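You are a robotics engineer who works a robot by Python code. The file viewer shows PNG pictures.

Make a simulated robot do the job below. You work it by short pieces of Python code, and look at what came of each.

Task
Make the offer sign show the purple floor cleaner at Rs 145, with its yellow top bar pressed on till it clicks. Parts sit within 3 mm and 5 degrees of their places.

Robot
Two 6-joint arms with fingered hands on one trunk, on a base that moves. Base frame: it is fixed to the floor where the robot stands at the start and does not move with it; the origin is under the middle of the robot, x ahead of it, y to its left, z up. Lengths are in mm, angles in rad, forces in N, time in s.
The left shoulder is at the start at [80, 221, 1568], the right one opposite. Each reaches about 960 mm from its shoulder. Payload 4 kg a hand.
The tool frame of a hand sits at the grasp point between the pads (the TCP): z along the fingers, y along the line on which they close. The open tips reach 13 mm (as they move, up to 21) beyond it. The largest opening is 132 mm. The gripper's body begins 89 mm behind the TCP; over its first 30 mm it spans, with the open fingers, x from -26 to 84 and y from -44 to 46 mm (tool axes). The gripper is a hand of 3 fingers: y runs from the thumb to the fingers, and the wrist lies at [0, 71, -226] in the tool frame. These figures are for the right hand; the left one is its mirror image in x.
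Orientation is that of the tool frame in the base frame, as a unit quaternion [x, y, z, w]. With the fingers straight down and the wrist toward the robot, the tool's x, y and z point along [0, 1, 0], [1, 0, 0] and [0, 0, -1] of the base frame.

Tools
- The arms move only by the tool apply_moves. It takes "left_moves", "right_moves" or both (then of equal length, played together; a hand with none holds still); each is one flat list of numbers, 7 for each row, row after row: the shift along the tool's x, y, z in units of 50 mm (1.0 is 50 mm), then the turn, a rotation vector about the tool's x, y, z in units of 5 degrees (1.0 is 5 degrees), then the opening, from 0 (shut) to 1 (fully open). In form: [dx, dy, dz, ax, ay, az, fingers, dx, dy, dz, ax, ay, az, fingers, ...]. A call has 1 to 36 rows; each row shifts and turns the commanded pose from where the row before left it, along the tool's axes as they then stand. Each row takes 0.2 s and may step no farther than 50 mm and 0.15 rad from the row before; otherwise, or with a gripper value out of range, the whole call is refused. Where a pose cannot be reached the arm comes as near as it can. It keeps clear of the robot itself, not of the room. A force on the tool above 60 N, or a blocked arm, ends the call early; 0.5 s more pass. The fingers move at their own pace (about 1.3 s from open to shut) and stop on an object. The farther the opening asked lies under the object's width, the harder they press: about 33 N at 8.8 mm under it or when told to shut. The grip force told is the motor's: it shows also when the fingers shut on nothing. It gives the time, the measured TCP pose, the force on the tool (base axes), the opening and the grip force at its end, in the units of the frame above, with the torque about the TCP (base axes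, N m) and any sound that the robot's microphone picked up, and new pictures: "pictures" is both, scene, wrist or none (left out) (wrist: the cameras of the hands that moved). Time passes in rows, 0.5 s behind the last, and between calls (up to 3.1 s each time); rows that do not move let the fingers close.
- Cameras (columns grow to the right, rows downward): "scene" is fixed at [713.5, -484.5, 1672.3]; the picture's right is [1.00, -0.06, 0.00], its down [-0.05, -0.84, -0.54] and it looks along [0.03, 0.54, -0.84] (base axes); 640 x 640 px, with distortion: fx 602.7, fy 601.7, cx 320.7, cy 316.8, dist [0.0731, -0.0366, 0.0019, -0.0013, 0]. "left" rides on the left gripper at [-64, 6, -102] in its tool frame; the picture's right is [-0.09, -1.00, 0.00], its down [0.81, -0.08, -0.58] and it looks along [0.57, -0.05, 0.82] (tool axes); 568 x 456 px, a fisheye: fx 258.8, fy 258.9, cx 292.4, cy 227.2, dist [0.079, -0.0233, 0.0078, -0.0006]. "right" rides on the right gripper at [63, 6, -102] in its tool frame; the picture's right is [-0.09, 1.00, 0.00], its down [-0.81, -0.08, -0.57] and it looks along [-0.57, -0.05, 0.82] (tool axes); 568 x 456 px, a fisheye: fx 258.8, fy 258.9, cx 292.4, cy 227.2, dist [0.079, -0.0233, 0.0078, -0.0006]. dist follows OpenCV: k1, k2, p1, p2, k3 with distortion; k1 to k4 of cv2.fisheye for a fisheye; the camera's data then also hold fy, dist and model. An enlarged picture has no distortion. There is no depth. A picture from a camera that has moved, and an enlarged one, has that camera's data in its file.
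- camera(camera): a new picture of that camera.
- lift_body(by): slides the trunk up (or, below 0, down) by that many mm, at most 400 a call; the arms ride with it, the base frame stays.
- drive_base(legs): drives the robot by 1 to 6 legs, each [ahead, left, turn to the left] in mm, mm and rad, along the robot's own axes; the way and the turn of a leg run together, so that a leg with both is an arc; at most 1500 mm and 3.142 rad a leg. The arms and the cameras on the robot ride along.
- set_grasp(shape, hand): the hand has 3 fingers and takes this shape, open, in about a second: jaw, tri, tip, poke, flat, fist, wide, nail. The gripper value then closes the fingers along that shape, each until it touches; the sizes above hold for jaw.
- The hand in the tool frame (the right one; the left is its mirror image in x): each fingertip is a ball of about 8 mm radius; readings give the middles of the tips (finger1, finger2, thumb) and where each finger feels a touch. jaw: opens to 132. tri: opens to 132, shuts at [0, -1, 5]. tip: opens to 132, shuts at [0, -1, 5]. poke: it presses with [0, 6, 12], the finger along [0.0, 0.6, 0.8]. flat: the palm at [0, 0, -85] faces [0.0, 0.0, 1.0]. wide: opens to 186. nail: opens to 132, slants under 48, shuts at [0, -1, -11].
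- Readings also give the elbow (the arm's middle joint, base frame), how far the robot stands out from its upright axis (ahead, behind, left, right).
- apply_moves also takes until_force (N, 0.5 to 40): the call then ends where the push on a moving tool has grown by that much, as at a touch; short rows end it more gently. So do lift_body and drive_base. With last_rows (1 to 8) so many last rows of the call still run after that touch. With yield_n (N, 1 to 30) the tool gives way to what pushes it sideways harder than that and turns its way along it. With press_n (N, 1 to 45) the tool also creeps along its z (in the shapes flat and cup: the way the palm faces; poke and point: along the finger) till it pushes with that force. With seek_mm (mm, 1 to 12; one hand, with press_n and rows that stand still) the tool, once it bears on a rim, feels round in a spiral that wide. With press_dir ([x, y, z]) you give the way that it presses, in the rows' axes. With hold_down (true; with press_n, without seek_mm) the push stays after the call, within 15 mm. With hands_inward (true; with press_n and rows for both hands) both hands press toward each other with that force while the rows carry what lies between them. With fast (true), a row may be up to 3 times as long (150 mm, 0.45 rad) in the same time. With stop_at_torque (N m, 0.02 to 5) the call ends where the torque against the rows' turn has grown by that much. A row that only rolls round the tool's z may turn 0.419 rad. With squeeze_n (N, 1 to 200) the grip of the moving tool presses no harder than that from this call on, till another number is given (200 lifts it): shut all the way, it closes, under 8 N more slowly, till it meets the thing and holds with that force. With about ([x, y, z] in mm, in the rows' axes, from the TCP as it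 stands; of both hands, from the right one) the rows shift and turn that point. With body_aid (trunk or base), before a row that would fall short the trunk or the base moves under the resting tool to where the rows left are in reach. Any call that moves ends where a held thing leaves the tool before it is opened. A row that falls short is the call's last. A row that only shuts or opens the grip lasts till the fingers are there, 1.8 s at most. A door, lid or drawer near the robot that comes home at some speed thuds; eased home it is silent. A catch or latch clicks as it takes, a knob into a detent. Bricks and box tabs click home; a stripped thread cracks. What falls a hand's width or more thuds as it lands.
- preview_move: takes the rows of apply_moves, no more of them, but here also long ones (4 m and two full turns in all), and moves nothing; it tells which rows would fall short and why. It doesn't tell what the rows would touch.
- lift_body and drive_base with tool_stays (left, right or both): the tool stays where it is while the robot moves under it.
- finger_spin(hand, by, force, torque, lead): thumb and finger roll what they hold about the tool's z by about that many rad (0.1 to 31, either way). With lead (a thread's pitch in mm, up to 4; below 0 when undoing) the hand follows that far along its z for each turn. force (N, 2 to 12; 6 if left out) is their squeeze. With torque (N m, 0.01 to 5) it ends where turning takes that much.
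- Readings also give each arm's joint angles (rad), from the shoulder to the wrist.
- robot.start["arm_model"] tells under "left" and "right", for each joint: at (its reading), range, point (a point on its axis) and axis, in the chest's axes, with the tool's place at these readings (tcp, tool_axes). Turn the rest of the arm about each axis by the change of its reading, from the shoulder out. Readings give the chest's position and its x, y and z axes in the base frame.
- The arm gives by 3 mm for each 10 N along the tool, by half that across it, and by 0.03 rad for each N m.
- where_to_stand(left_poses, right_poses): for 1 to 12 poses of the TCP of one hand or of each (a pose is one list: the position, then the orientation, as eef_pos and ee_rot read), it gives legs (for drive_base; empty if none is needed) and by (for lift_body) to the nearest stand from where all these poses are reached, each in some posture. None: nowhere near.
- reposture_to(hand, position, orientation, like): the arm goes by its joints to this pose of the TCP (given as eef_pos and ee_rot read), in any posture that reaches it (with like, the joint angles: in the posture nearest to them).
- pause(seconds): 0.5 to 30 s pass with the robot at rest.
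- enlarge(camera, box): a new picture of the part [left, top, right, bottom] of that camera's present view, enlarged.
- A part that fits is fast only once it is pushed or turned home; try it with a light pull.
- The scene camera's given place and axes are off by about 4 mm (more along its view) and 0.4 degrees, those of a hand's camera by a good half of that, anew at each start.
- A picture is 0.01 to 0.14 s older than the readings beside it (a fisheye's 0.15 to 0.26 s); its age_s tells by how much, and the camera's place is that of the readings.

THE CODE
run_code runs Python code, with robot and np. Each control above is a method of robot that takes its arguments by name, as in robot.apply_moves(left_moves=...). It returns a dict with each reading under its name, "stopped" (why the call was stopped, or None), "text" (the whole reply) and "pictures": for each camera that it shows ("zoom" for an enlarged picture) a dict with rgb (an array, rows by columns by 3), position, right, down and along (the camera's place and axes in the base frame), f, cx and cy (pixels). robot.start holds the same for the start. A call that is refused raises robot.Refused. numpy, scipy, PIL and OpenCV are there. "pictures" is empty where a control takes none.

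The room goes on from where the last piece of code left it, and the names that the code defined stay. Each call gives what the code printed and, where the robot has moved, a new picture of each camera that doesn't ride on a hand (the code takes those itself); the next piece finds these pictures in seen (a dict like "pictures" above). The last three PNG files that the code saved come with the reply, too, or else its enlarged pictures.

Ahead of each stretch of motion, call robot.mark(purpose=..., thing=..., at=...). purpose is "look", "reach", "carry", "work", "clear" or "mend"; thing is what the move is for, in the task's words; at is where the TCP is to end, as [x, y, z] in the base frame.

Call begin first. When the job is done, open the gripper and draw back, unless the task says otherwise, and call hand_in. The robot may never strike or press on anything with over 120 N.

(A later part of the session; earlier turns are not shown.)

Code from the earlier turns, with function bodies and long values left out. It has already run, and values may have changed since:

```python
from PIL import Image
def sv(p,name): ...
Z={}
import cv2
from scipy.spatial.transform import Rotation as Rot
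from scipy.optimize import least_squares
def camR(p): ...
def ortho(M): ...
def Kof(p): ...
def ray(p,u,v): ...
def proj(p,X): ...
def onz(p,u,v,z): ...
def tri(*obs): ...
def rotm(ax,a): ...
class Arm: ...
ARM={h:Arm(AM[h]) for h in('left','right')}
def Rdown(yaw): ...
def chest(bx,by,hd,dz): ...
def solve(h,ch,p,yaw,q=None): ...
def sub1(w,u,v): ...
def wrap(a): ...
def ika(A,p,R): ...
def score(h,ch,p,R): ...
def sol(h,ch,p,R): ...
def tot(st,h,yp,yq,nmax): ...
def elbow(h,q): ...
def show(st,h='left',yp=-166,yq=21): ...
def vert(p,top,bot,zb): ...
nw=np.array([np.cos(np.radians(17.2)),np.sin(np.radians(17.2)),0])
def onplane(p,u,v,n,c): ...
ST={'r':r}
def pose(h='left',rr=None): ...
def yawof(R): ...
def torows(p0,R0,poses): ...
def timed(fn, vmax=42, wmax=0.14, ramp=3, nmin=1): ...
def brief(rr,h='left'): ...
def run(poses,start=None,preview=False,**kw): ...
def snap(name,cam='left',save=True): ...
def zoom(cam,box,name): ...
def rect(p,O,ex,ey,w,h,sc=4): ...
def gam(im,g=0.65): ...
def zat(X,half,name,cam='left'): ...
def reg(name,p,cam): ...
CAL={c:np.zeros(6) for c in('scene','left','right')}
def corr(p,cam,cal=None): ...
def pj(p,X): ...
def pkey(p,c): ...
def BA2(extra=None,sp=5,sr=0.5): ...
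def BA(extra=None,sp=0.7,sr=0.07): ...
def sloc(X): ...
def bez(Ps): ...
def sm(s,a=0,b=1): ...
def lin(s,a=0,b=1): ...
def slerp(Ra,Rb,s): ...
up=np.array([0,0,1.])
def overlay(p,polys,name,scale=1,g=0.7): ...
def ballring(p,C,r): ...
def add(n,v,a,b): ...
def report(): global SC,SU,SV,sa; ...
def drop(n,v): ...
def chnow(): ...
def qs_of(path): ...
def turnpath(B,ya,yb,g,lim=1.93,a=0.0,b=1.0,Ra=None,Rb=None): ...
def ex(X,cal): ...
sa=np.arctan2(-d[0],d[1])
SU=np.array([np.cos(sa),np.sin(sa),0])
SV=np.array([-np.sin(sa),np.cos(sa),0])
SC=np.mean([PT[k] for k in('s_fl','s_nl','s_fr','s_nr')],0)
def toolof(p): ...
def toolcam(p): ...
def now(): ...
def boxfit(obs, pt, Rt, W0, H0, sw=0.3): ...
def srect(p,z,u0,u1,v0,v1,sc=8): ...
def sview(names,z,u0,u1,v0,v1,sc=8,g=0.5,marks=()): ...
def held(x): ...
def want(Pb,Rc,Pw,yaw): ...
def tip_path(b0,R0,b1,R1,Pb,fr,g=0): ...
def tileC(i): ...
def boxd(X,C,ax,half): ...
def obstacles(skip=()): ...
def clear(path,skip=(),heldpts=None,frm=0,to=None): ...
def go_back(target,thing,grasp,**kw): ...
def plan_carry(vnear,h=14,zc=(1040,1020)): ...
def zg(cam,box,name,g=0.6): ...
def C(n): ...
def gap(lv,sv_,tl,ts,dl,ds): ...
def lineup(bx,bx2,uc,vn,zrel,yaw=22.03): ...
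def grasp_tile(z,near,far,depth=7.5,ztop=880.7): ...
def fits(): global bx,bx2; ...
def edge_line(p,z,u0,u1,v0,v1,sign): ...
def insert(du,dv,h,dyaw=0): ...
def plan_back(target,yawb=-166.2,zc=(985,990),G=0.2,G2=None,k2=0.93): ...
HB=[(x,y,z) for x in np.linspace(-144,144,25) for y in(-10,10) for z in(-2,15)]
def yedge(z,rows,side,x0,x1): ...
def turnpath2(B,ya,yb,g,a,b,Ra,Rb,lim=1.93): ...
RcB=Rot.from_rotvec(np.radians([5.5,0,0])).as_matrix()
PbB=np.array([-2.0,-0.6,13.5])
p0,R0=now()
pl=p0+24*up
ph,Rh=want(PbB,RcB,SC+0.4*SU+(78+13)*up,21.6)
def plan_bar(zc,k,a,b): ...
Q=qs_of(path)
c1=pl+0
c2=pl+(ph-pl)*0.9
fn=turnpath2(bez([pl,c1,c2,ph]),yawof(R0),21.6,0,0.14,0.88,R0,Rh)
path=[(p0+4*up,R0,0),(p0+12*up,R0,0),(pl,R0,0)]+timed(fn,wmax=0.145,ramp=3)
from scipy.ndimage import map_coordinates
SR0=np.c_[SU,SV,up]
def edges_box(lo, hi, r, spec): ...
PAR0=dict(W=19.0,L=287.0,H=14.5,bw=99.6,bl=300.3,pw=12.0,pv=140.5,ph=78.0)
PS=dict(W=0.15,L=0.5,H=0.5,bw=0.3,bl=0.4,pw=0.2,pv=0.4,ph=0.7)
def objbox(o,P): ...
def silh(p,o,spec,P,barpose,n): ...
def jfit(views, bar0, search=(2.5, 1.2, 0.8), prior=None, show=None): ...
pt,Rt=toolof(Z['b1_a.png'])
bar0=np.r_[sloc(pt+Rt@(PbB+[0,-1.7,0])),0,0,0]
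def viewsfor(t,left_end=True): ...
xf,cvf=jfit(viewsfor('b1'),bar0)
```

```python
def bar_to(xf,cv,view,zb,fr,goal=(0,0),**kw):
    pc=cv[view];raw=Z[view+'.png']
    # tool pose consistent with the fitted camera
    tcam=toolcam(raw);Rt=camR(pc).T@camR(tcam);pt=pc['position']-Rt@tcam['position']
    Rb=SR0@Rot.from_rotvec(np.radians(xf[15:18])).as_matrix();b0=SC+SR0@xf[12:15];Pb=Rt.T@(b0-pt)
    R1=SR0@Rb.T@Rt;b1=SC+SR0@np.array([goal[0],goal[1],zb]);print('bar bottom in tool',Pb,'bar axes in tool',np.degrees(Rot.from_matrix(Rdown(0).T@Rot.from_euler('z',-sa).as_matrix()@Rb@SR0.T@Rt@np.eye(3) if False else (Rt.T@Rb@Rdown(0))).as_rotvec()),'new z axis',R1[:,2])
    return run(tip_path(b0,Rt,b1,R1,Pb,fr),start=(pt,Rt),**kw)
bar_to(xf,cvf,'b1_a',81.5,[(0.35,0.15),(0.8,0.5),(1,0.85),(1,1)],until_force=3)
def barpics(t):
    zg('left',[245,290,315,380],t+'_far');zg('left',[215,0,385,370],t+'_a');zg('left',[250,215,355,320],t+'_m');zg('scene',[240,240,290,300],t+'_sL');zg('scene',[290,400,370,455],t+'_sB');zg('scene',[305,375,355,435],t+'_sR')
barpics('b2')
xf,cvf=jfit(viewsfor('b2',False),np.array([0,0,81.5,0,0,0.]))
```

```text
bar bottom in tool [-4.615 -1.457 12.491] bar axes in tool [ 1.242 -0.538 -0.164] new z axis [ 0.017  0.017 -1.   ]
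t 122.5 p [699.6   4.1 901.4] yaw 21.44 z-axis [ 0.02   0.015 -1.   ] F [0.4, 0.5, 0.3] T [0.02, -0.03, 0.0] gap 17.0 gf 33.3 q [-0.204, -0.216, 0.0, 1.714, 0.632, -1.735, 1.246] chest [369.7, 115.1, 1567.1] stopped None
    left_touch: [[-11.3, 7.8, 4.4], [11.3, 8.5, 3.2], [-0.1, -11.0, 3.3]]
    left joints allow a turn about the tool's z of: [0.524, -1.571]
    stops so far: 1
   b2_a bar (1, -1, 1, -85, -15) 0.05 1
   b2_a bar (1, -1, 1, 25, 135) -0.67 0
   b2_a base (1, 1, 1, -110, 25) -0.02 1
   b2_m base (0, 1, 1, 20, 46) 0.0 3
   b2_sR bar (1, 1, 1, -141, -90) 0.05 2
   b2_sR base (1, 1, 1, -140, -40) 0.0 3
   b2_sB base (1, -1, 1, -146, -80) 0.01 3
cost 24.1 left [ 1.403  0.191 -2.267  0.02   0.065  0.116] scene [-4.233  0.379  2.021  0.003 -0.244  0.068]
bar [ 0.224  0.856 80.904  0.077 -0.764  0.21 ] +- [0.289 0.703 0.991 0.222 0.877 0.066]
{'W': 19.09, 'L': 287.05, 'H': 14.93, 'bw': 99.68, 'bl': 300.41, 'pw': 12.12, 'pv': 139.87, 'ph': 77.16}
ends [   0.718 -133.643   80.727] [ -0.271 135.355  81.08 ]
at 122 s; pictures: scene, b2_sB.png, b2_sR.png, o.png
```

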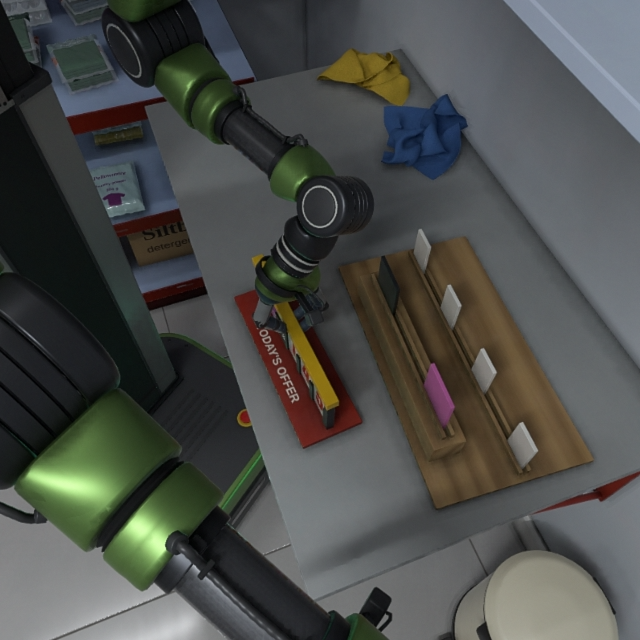

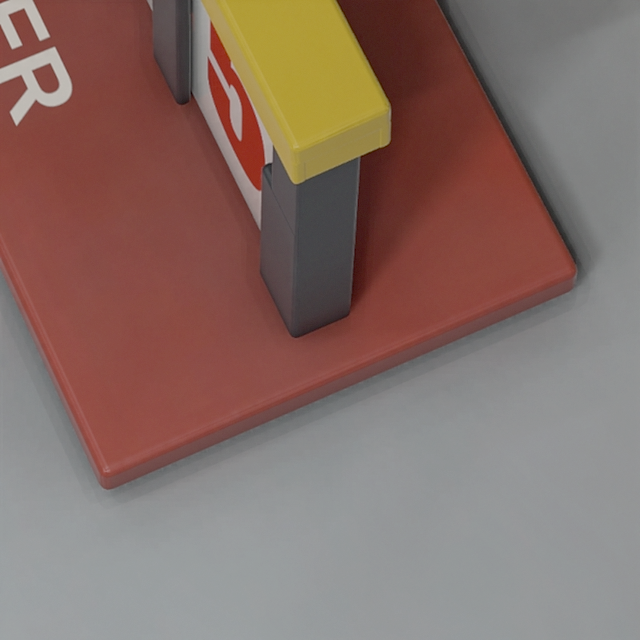

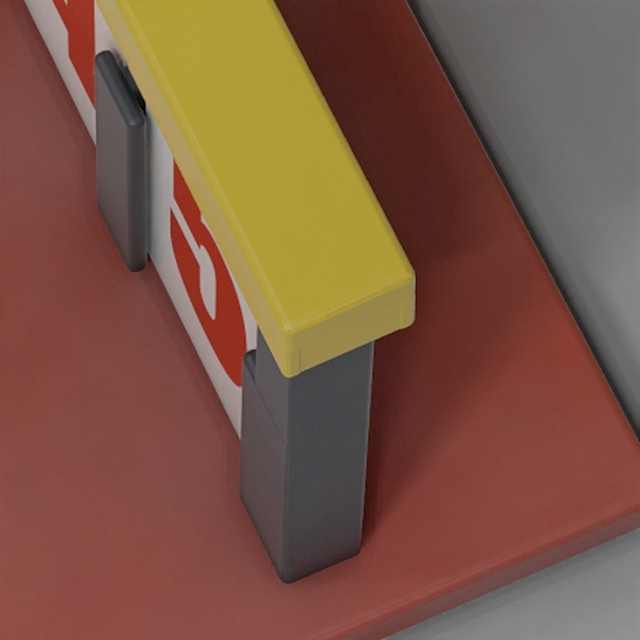

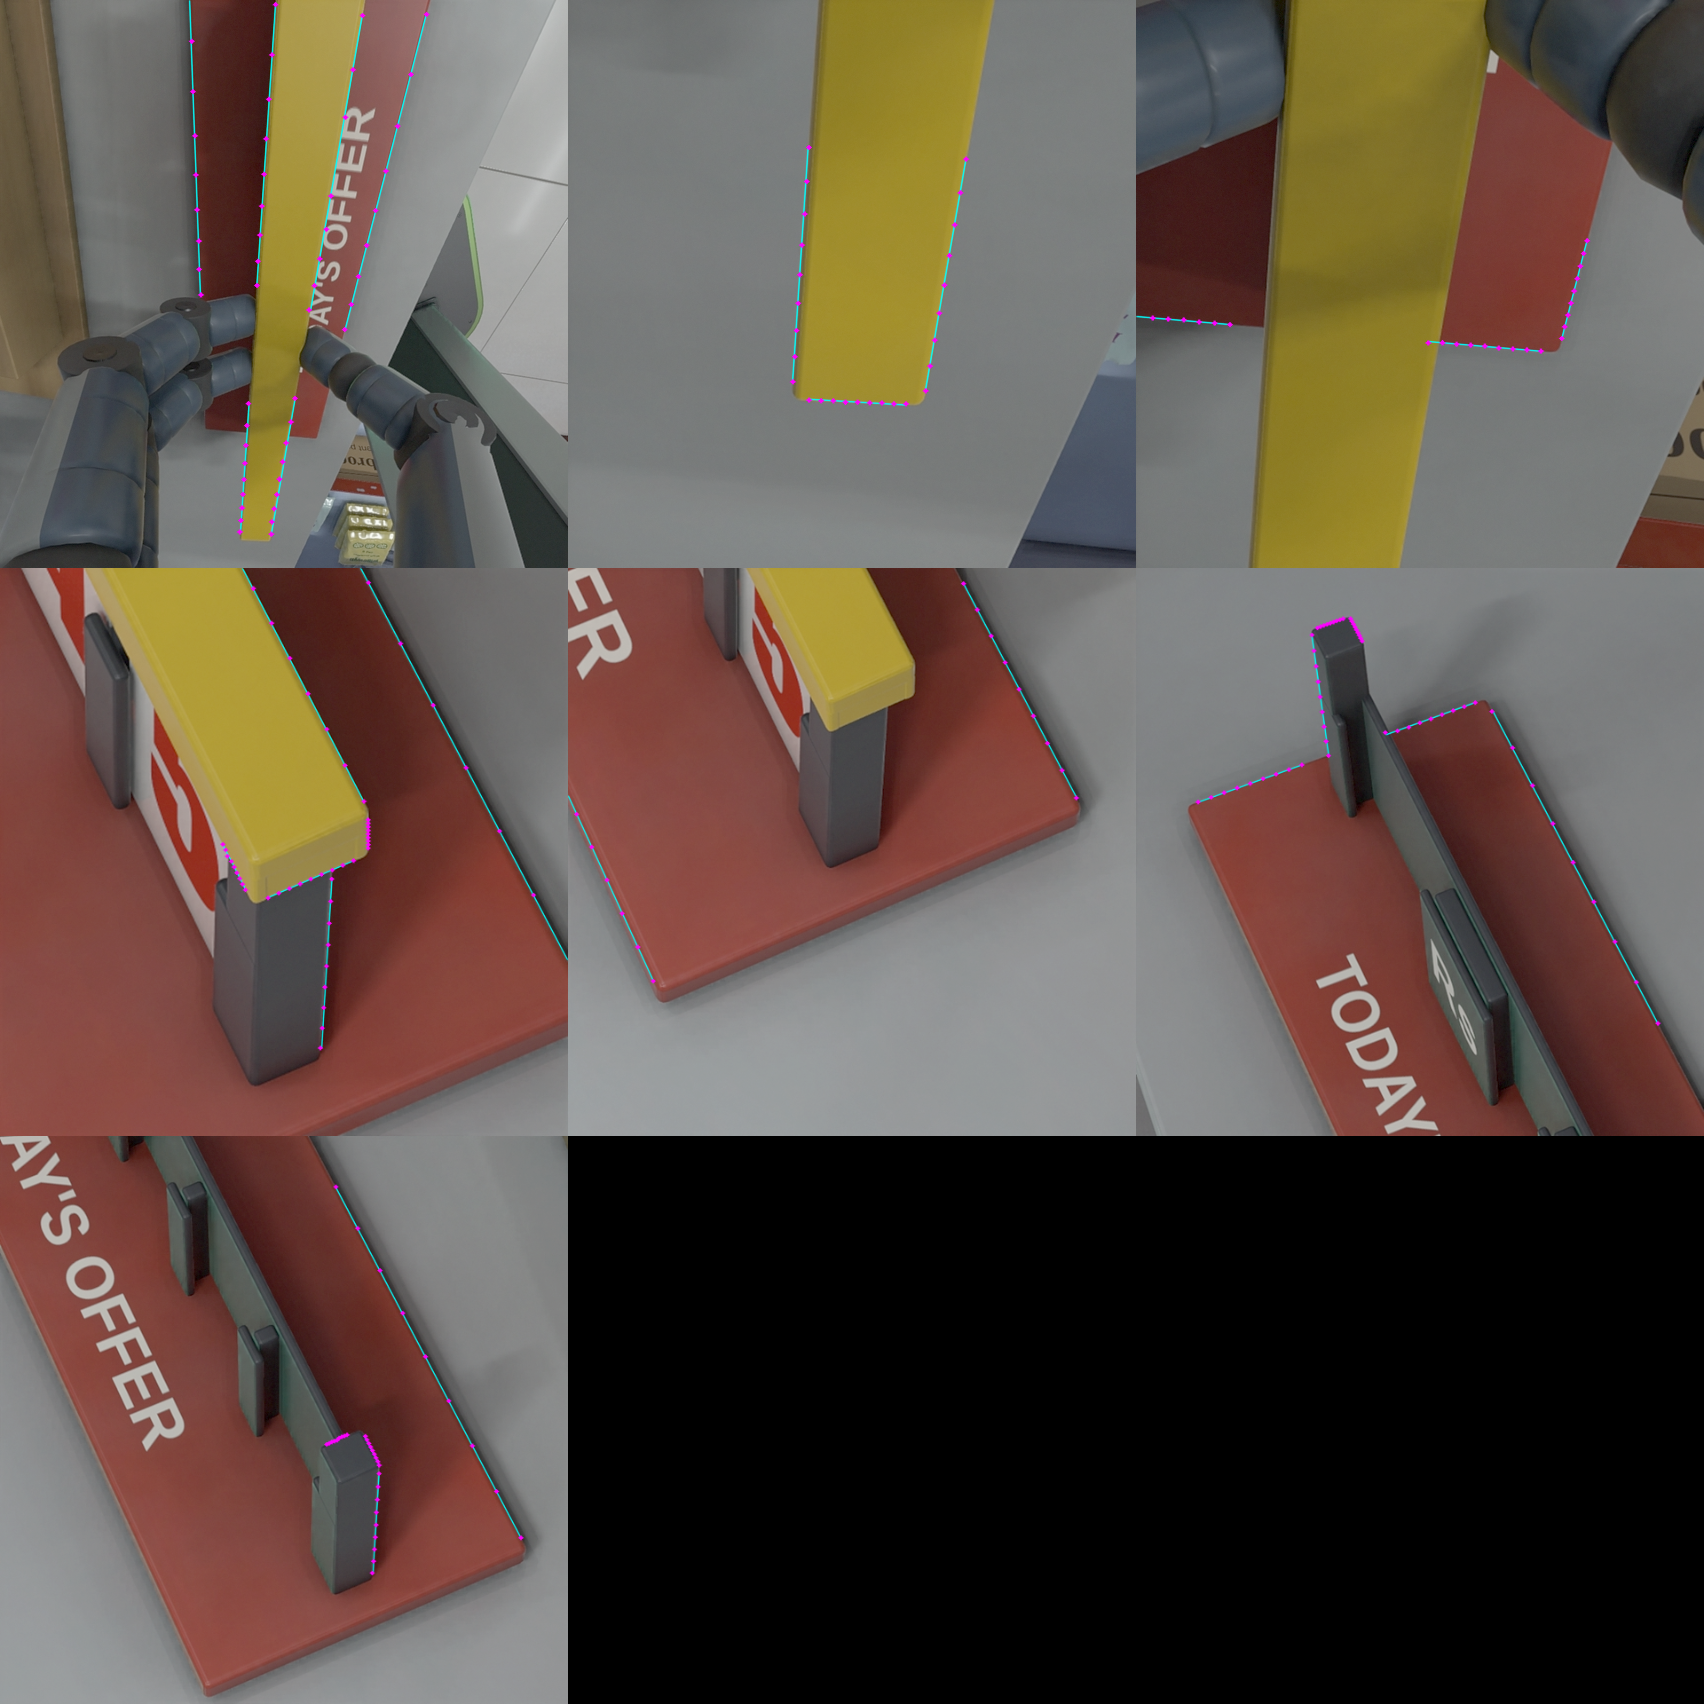

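```python
zg('scene',[243,245,283,285],'b2_sL')
v=viewsfor('b2',True);v['b2_sL']=[('bar',(0,1,1,-7,0))]
xf,cvf=jfit(v,xf[12:18],search=(1.2,0.8))
Image.fromarray(gam(np.asarray(Z['b2_sL.png']['rgb']).astype(float),0.6)).save('b2_sL.png')
```

```text
b2_a bar (1, 1, 1, -85, -22) 0.07 1
   b2_a bar (1, -1, 1, -85, -15) 0.03 1
   b2_a bar (1, -1, 1, 25, 135) -0.6 0
   b2_a base (1, 1, 1, -110, 25) -0.09 1
   b2_m base (0, 1, 1, 20, 46) 0.0 3
   b2_sR bar (1, 1, 1, -141, -90) 0.05 2
   b2_sR base (1, 1, 1, -140, -40) 0.0 3
   b2_sB base (1, -1, 1, -146, -80) 0.04 3
cost 24.1 left [ 1.582  0.162 -2.494  0.02   0.107  0.13 ] scene [-4.307  0.328  1.232  0.006 -0.251  0.072]
bar [ 0.147  0.406 81.357  0.051 -0.742  0.198] +- [0.271 0.449 0.858 0.222 0.832 0.066]
{'W': 19.08, 'L': 286.85, 'H': 14.89, 'bw': 99.75, 'bl': 300.46, 'pw': 12.14, 'pv': 139.99, 'ph': 77.12}
ends [   0.612 -134.094   81.241] [ -0.318 134.905  81.473]
at 122 s; pictures: o.png, b2_sL.png
```

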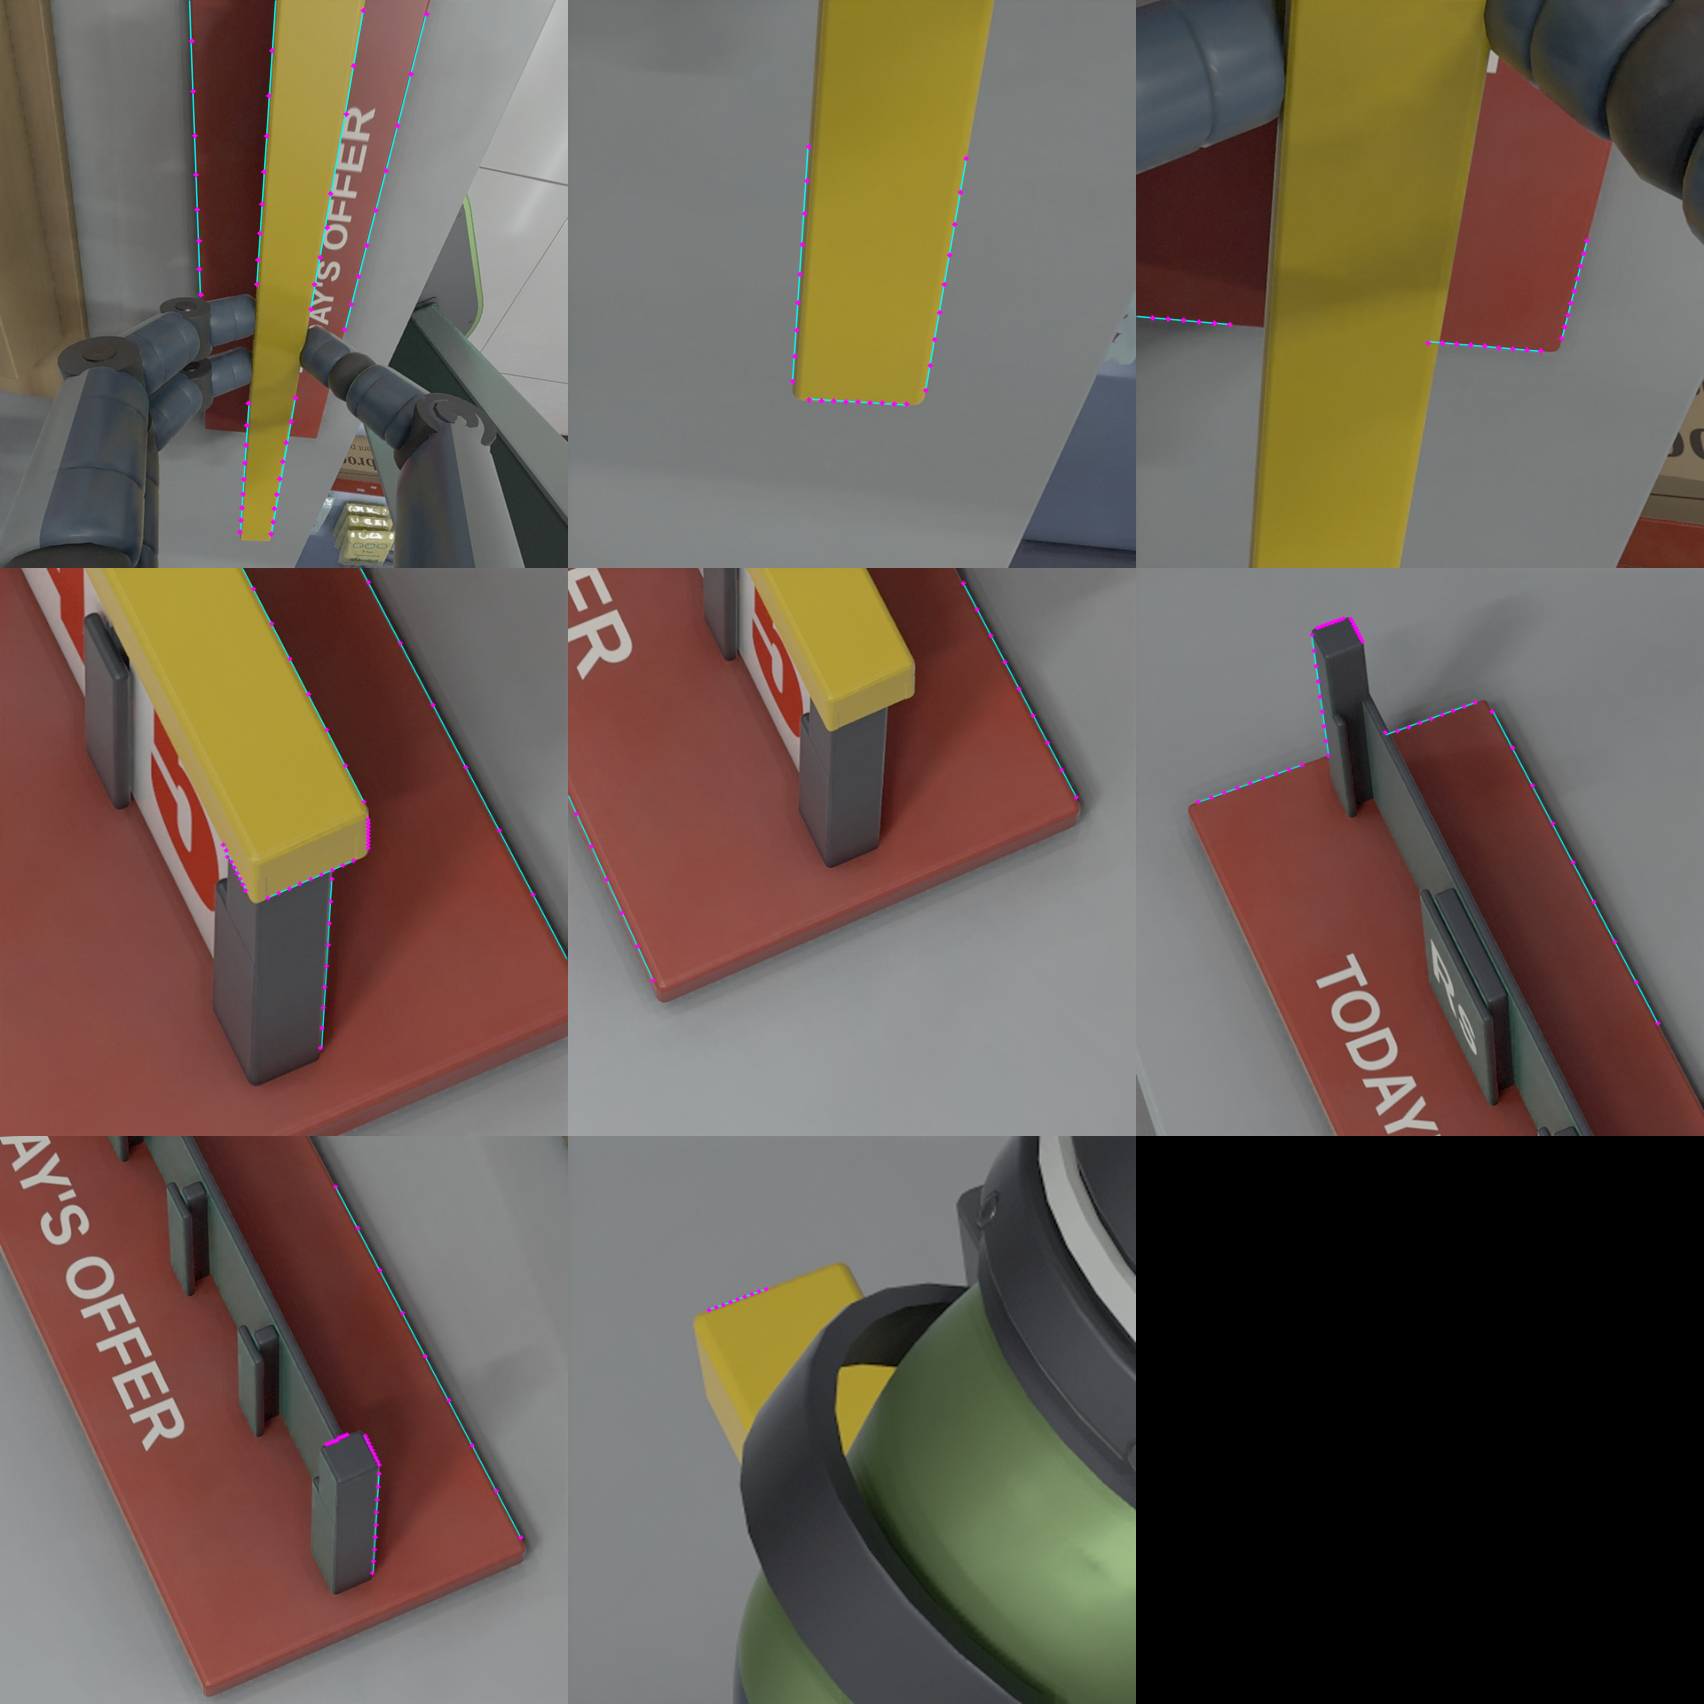

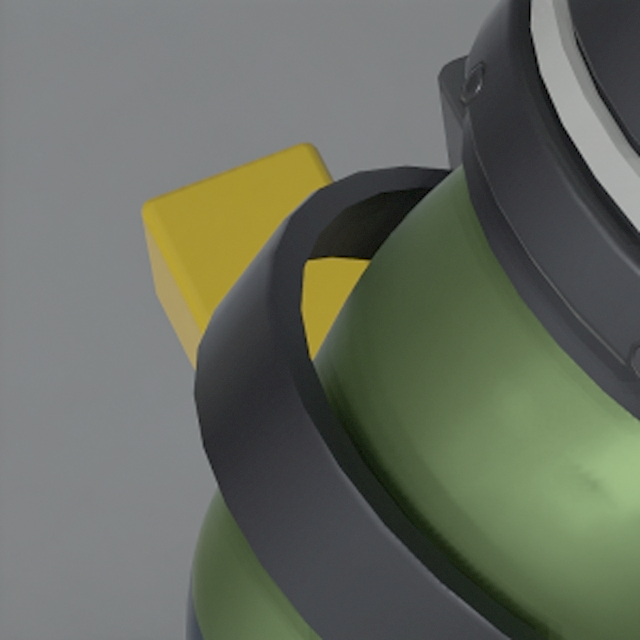

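```python
robot.mark(purpose='work',thing='yellow top bar',at=[699.5,4.0,885.])
zr=pose()[0][2]
D=17.5
bar_to(xf,cvf,'b2_a',xf[14]-D,[(1,d/D) for d in(1,3,5,7,9,11,13,14.5,16,17.5)],until_force=6)
print('went',pose()[0][2]-zr)
barpics('b3');zg('scene',[243,245,283,285],'b3_sL')
v=viewsfor('b3',True)
xf3,cvf3=jfit(v,np.array([0,0,xf[14]+pose()[0][2]-zr,0,0,0.]))
```

```text
bar bottom in tool [-4.647 -1.277 12.783] bar axes in tool [ 0.85  -0.424 -0.202] new z axis [ 0.011  0.012 -1.   ]
t 124.6 p [700.3   1.9 893.8] yaw 20.93 z-axis [ 0.004  0.009 -1.   ] F [1.5, -1.6, 0.2] T [-0.01, 0.01, 0.04] gap 17.0 gf 32.7 q [-0.197, -0.204, 0.0, 1.674, 0.642, -1.73, 1.22] chest [370.2, 114.6, 1567.0] stopped stopped in row 8 (left hand): the force on the tool changed by as much as was asked; the commanded pose now lies on the row's line, as far along as the tool got
    left_touch: [[-12.4, 8.5, 4.0], [10.9, 7.8, 4.3], [-0.3, -10.8, 3.0]]
    left joints allow a turn about the tool's z of: [0.524, -1.571]
    heard: snap
    stops so far: 1
    stopped in row 8 (left hand): the force on the tool changed by as much as was asked; the commanded pose now lies on the row's line, as far along as the tool got
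went -7.600000000000023
   b3_a bar (1, 1, 1, -85, -22) 0.08 1
   b3_a bar (1, -1, 1, 25, 135) -0.75 0
   b3_a base (1, 1, 1, -110, 25) -0.06 1
   b3_far bar (1, 1, 1, 85, 140) -0.26 0
   b3_far bar (0, 1, 1, -7, 7) 0.03 1
   b3_m base (0, 1, 1, 20, 46) -0.01 3
   b3_sR bar (1, 1, 1, -141, -90) 0.07 1
   b3_sR base (1, 1, 1, -140, -40) 0.0 3
   b3_sB base (1, -1, 1, -146, -80) 0.04 3
cost 44.8 left [ 1.918 -0.587 -2.574  0.216  0.186  0.075] scene [-5.13  -0.032 -0.46   0.025 -0.304  0.091]
bar [-0.428 -2.006 73.548  0.244  1.251 -0.263] +- [0.304 0.436 0.835 0.251 0.94  0.068]
{'W': 18.9, 'L': 285.66, 'H': 14.8, 'bw': 99.93, 'bl': 300.59, 'pw': 12.17, 'pv': 140.2, 'ph': 77.13}
ends [  -1.052 -136.504   72.981] [  0.196 132.491  74.115]
at 125 s; pictures: scene, b3_sR.png, b3_sL.png, o.png
```

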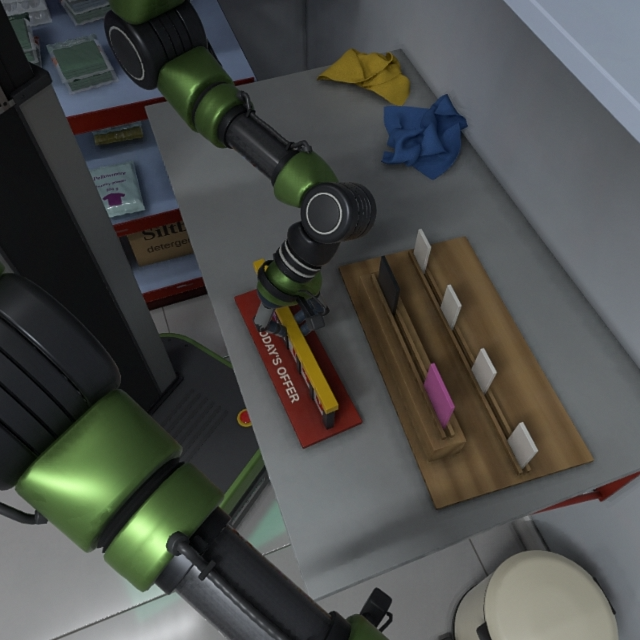

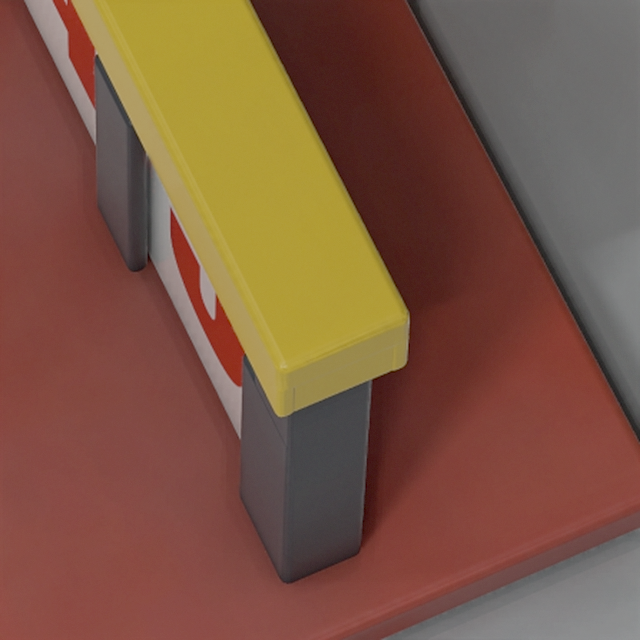

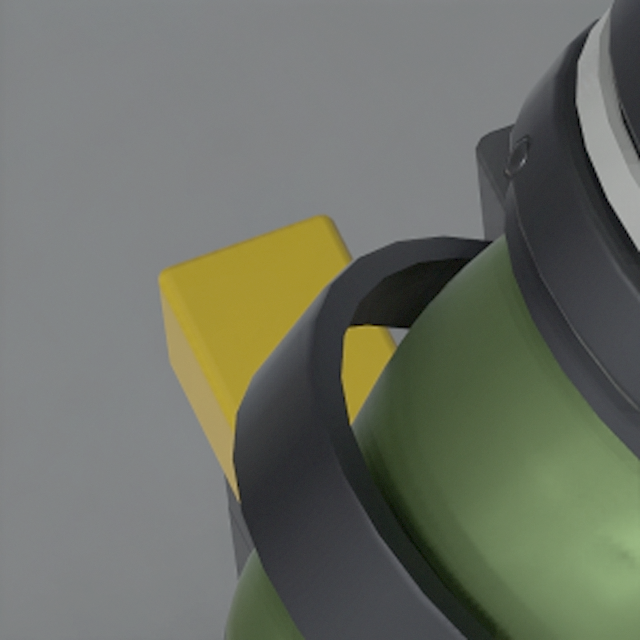

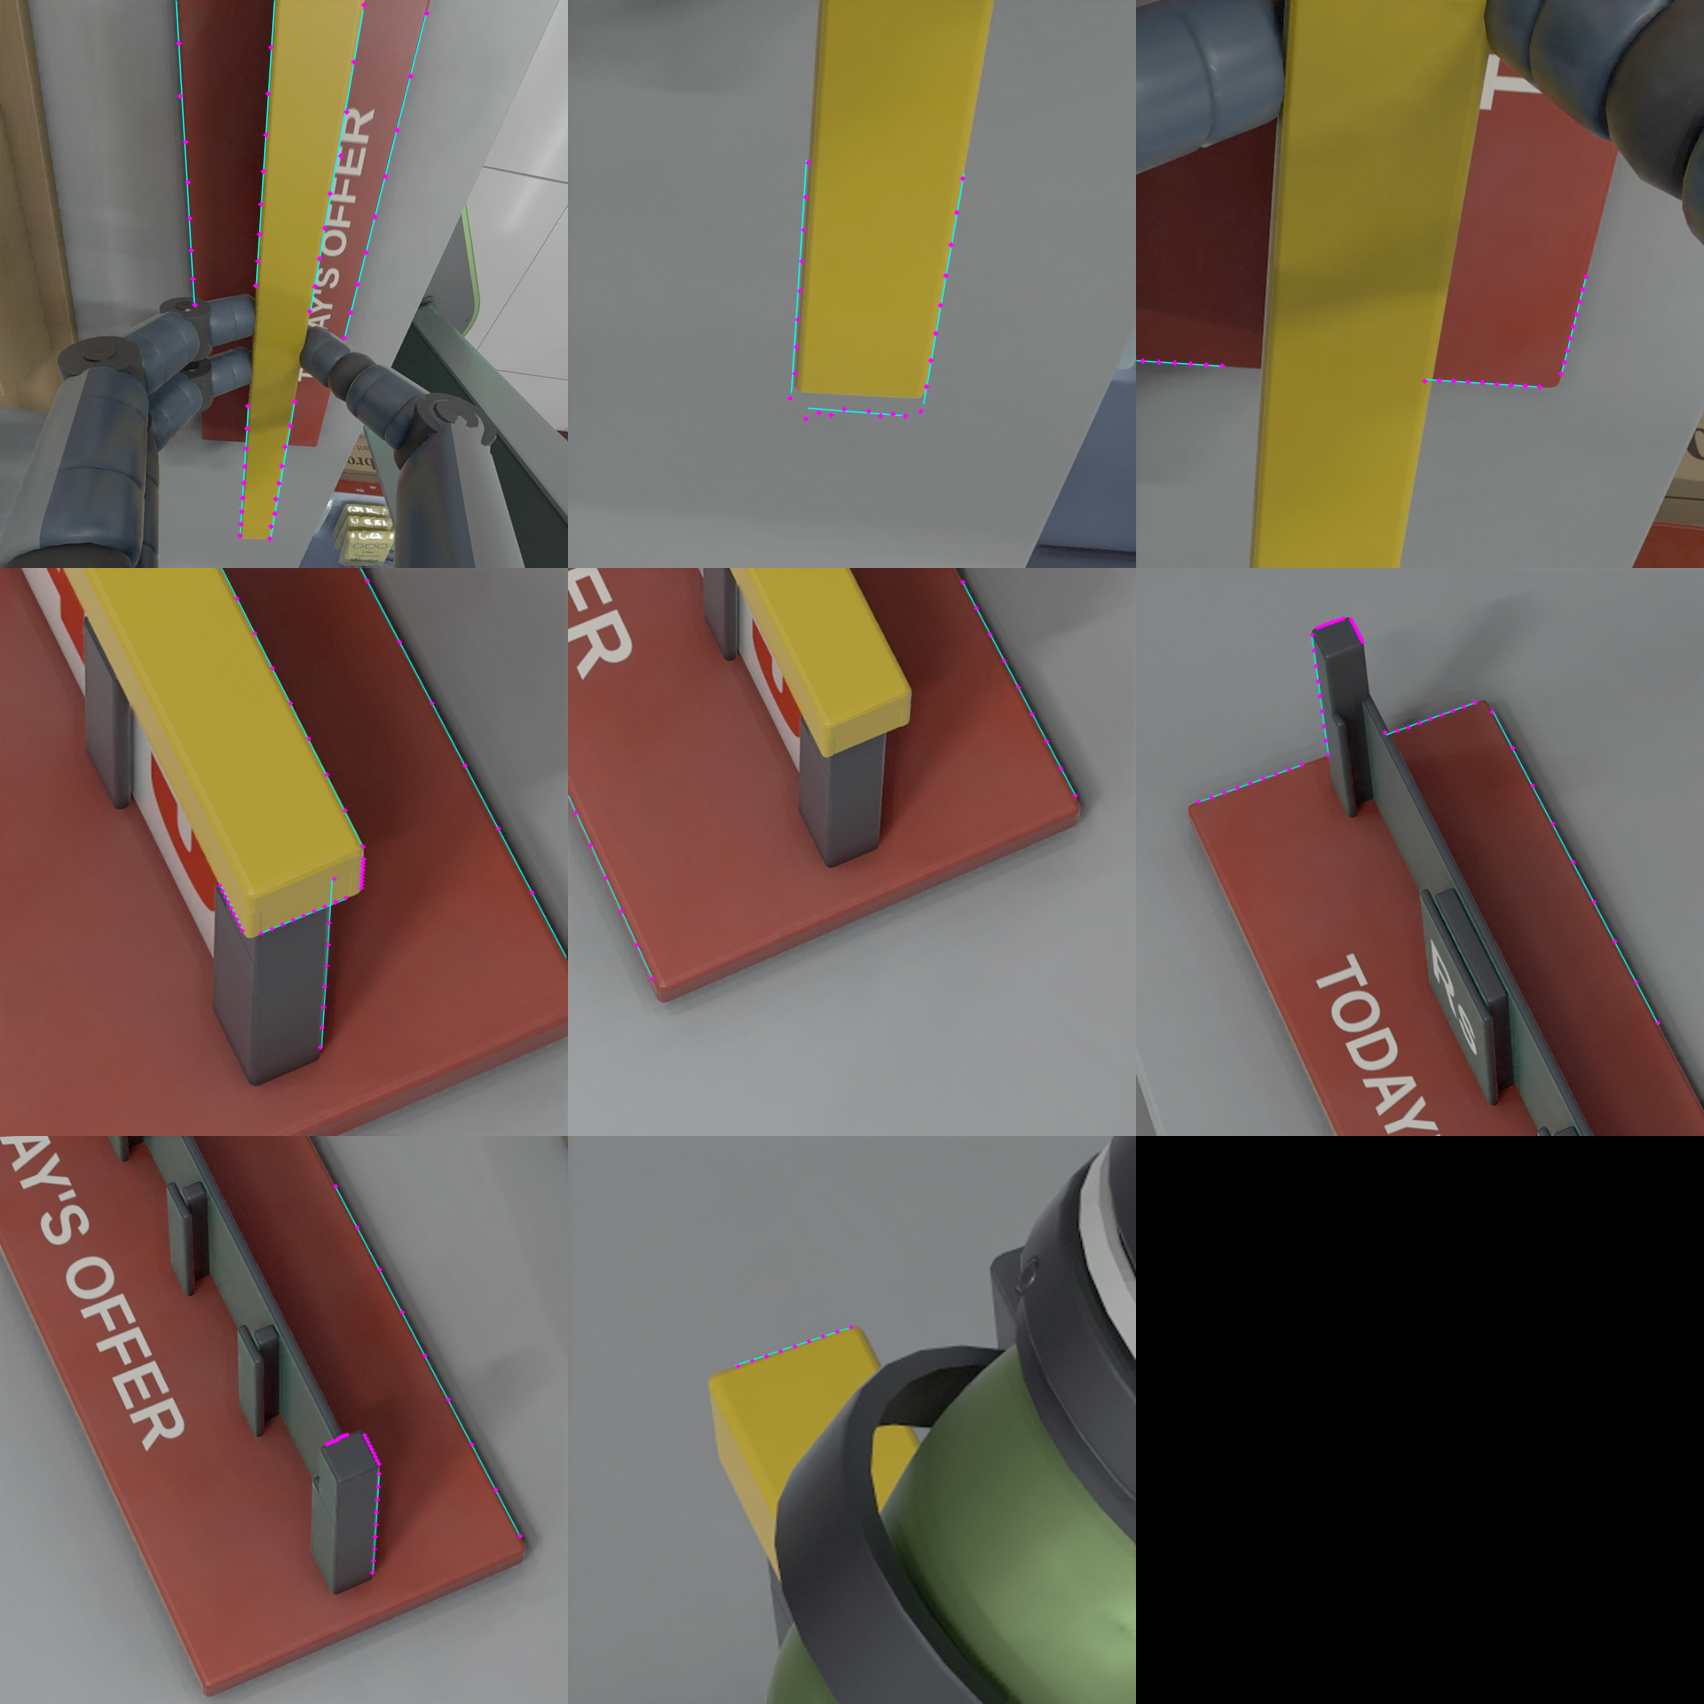

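```python
xf3,cvf3=jfit(v,np.array([0,0,70.5,0,0,0.]),search=(3,2,1.2,0.8))
print(now()[0])
```

```text
b3_a bar (1, -1, 1, 25, 135) -0.79 0
   b3_a base (1, 1, 1, -110, 25) 0.0 1
   b3_m base (0, 1, 1, 20, 46) -0.0 3
   b3_sR bar (1, 1, 1, -141, -90) 0.03 1
   b3_sR base (1, 1, 1, -140, -40) 0.0 3
   b3_sB base (1, -1, 1, -146, -80) 0.0 3
cost 29.8 left [ 1.474  0.243 -1.524  0.092  0.087  0.081] scene [-4.274  0.281  2.491  0.008 -0.245  0.064]
bar [-0.282 -0.259 70.794 -0.335  0.577 -0.158] +- [0.25  0.405 0.805 0.219 0.791 0.063]
{'W': 19.17, 'L': 287.12, 'H': 14.98, 'bw': 99.65, 'bl': 300.39, 'pw': 12.11, 'pv': 139.79, 'ph': 77.21}
ends [  -0.649 -134.757   71.582] [  0.084 134.238  70.006]
[700.555   2.451 892.443]
at 125 s; pictures: o.png
```

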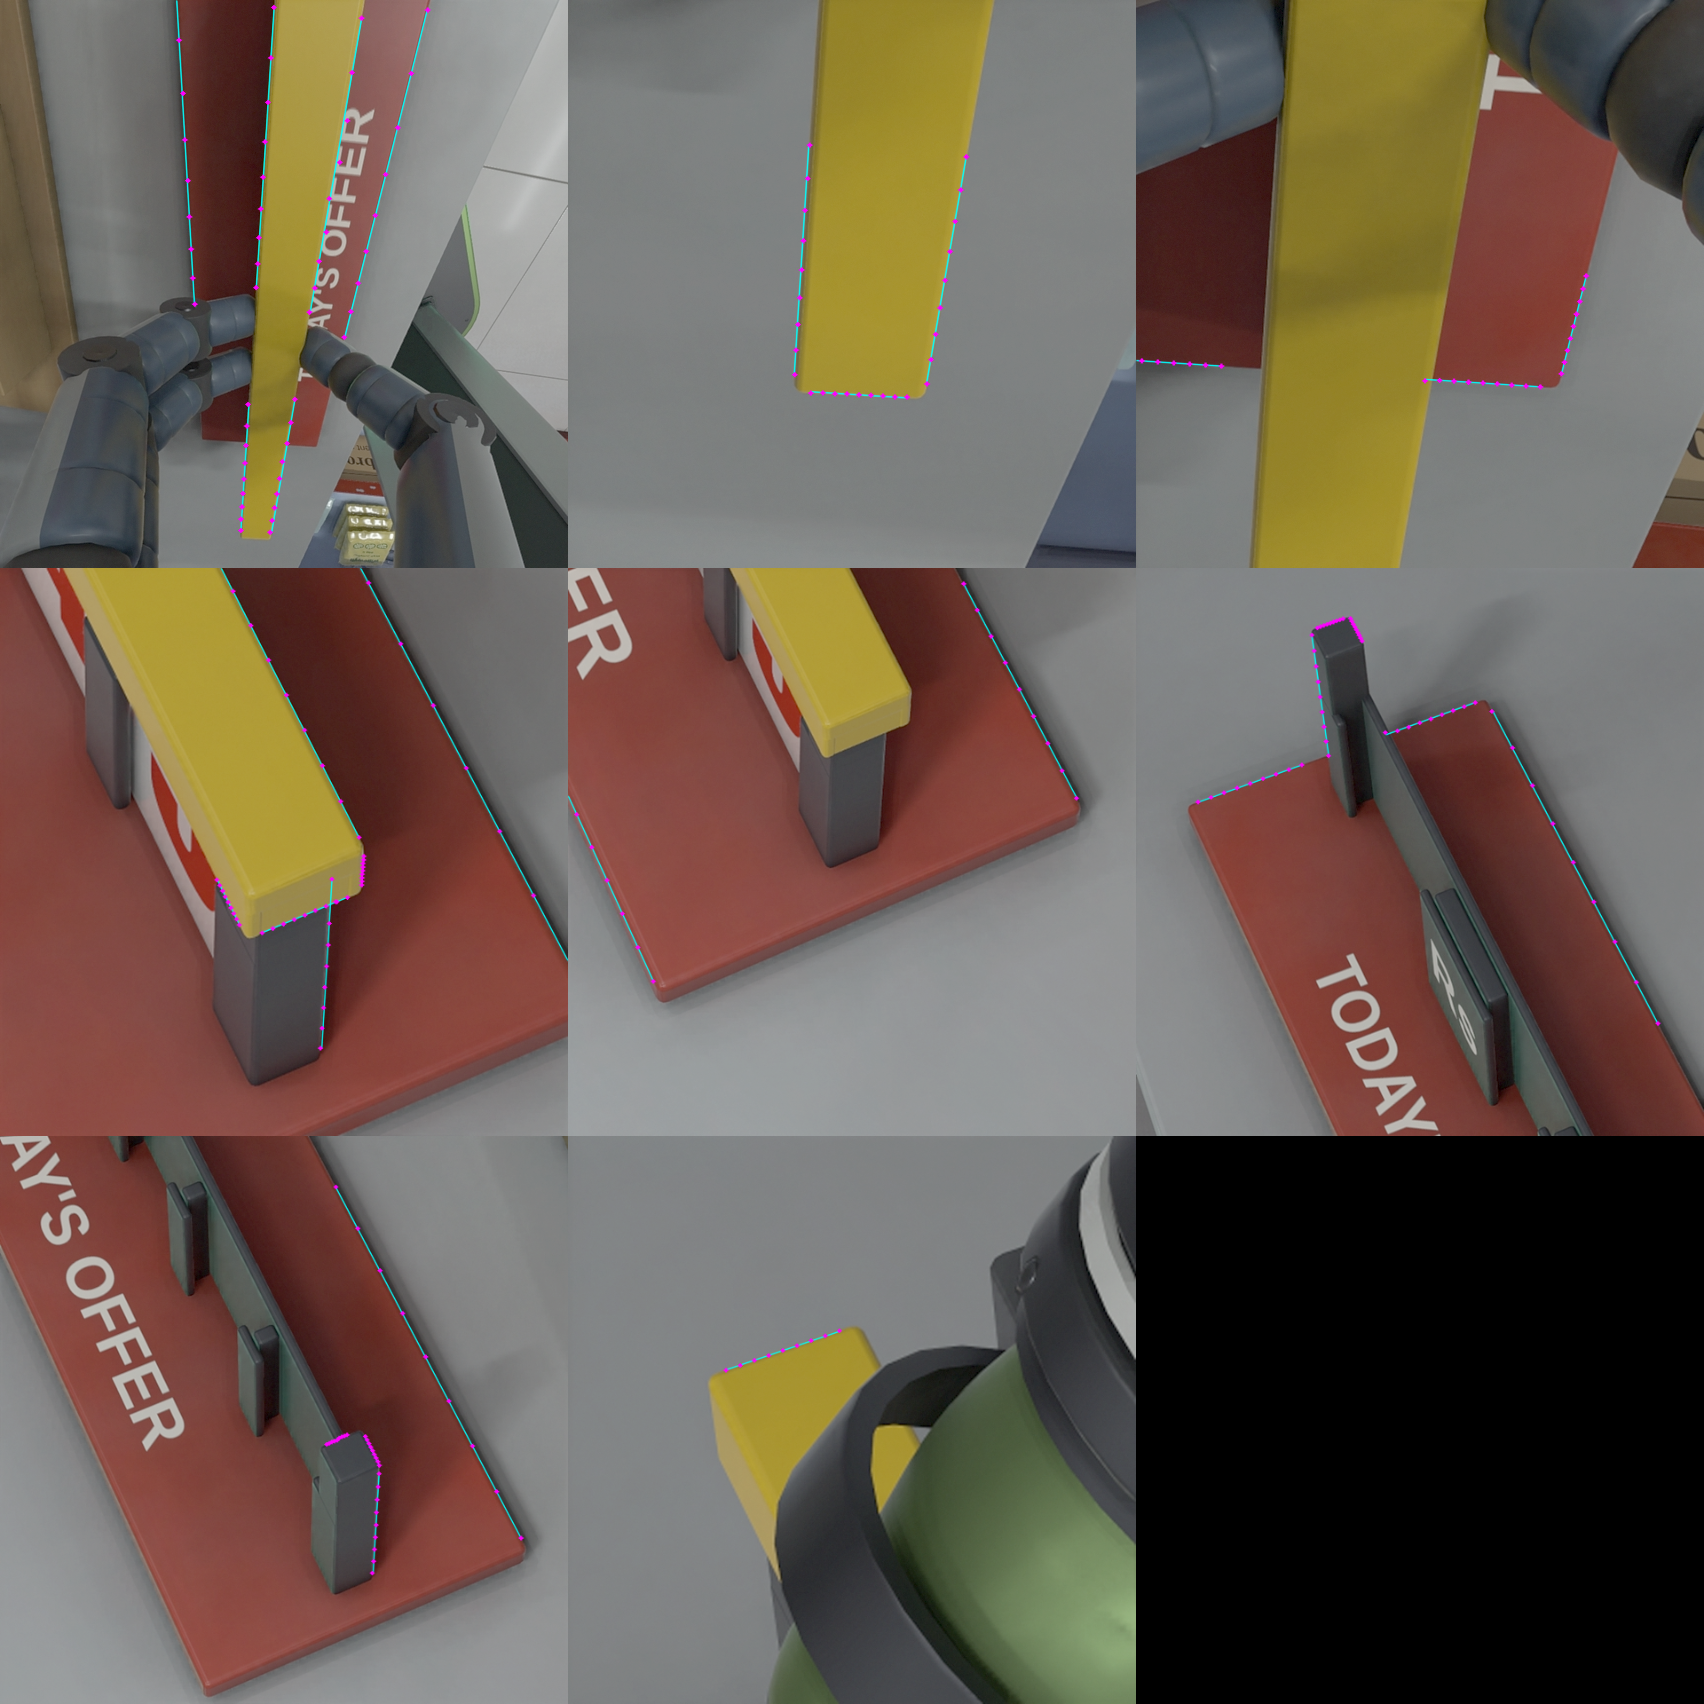

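```python
p0,R0=now();zr=pose()[0][2]
run([(p0-up*d,R0,0) for d in(1.5,3,4.5,6,7,8,9,10,11,12)],start=(p0,R0),until_force=20)
print('went',pose()[0][2]-zr,now()[0]-p0)
barpics('b4');zg('scene',[243,245,283,285],'b4_sL')
v=viewsfor('b4',True)
xf4,cvf4=jfit(v,np.array([0,0,70.0,0,0,0.]),search=(3,2,1.2,0.8))
```

```text
t 126.9 p [698.7   2.1 893.1] yaw 20.93 z-axis [ 0.004  0.009 -1.   ] F [-1.1, -1.1, 2.2] T [0.03, -0.04, 0.01] gap 18.6 gf 33.0 q [-0.197, -0.204, 0.0, 1.672, 0.642, -1.726, 1.218] chest [369.4, 114.7, 1566.8] stopped stopped in row 9 (left hand): the force on the tool changed by as much as was asked; the commanded pose now lies on the row's line, as far along as the tool got
    left_touch: [[-12.0, 9.0, 4.4], [10.3, 9.2, 4.4], [0.2, -11.4, 3.4]]
    left joints allow a turn about the tool's z of: [0.524, -1.571]
    stops so far: 1
    stopped in row 9 (left hand): the force on the tool changed by as much as was asked; the commanded pose now lies on the row's line, as far along as the tool got
went -0.6999999999999318 [ 0.79  -1.432 -0.513]
   b4_a bar (1, -1, 1, 25, 135) -0.65 0
   b4_a base (1, 1, 1, -110, 25) -0.03 1
   b4_m base (0, 1, 1, 20, 46) 0.0 3
   b4_sR bar (1, 1, 1, -141, -90) 0.03 1
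   b4_sR base (1, 1, 1, -140, -40) 0.0 3
   b4_sB base (1, -1, 1, -146, -80) 0.0 3
cost 34.8 left [ 2.033  0.594 -1.004  0.253  0.093  0.014] scene [-4.602  0.339  1.81   0.007 -0.267  0.071]
bar [-0.283 -0.388 70.852 -0.291  0.586 -0.18 ] +- [0.253 0.412 0.822 0.224 0.786 0.065]
{'W': 19.18, 'L': 287.13, 'H': 14.99, 'bw': 99.67, 'bl': 300.35, 'pw': 12.13, 'pv': 139.9, 'ph': 77.09}
ends [  -0.701 -134.885   71.538] [  0.136 134.11   70.167]
at 127 s; pictures: scene, b4_sR.png, b4_sL.png, o.png
```

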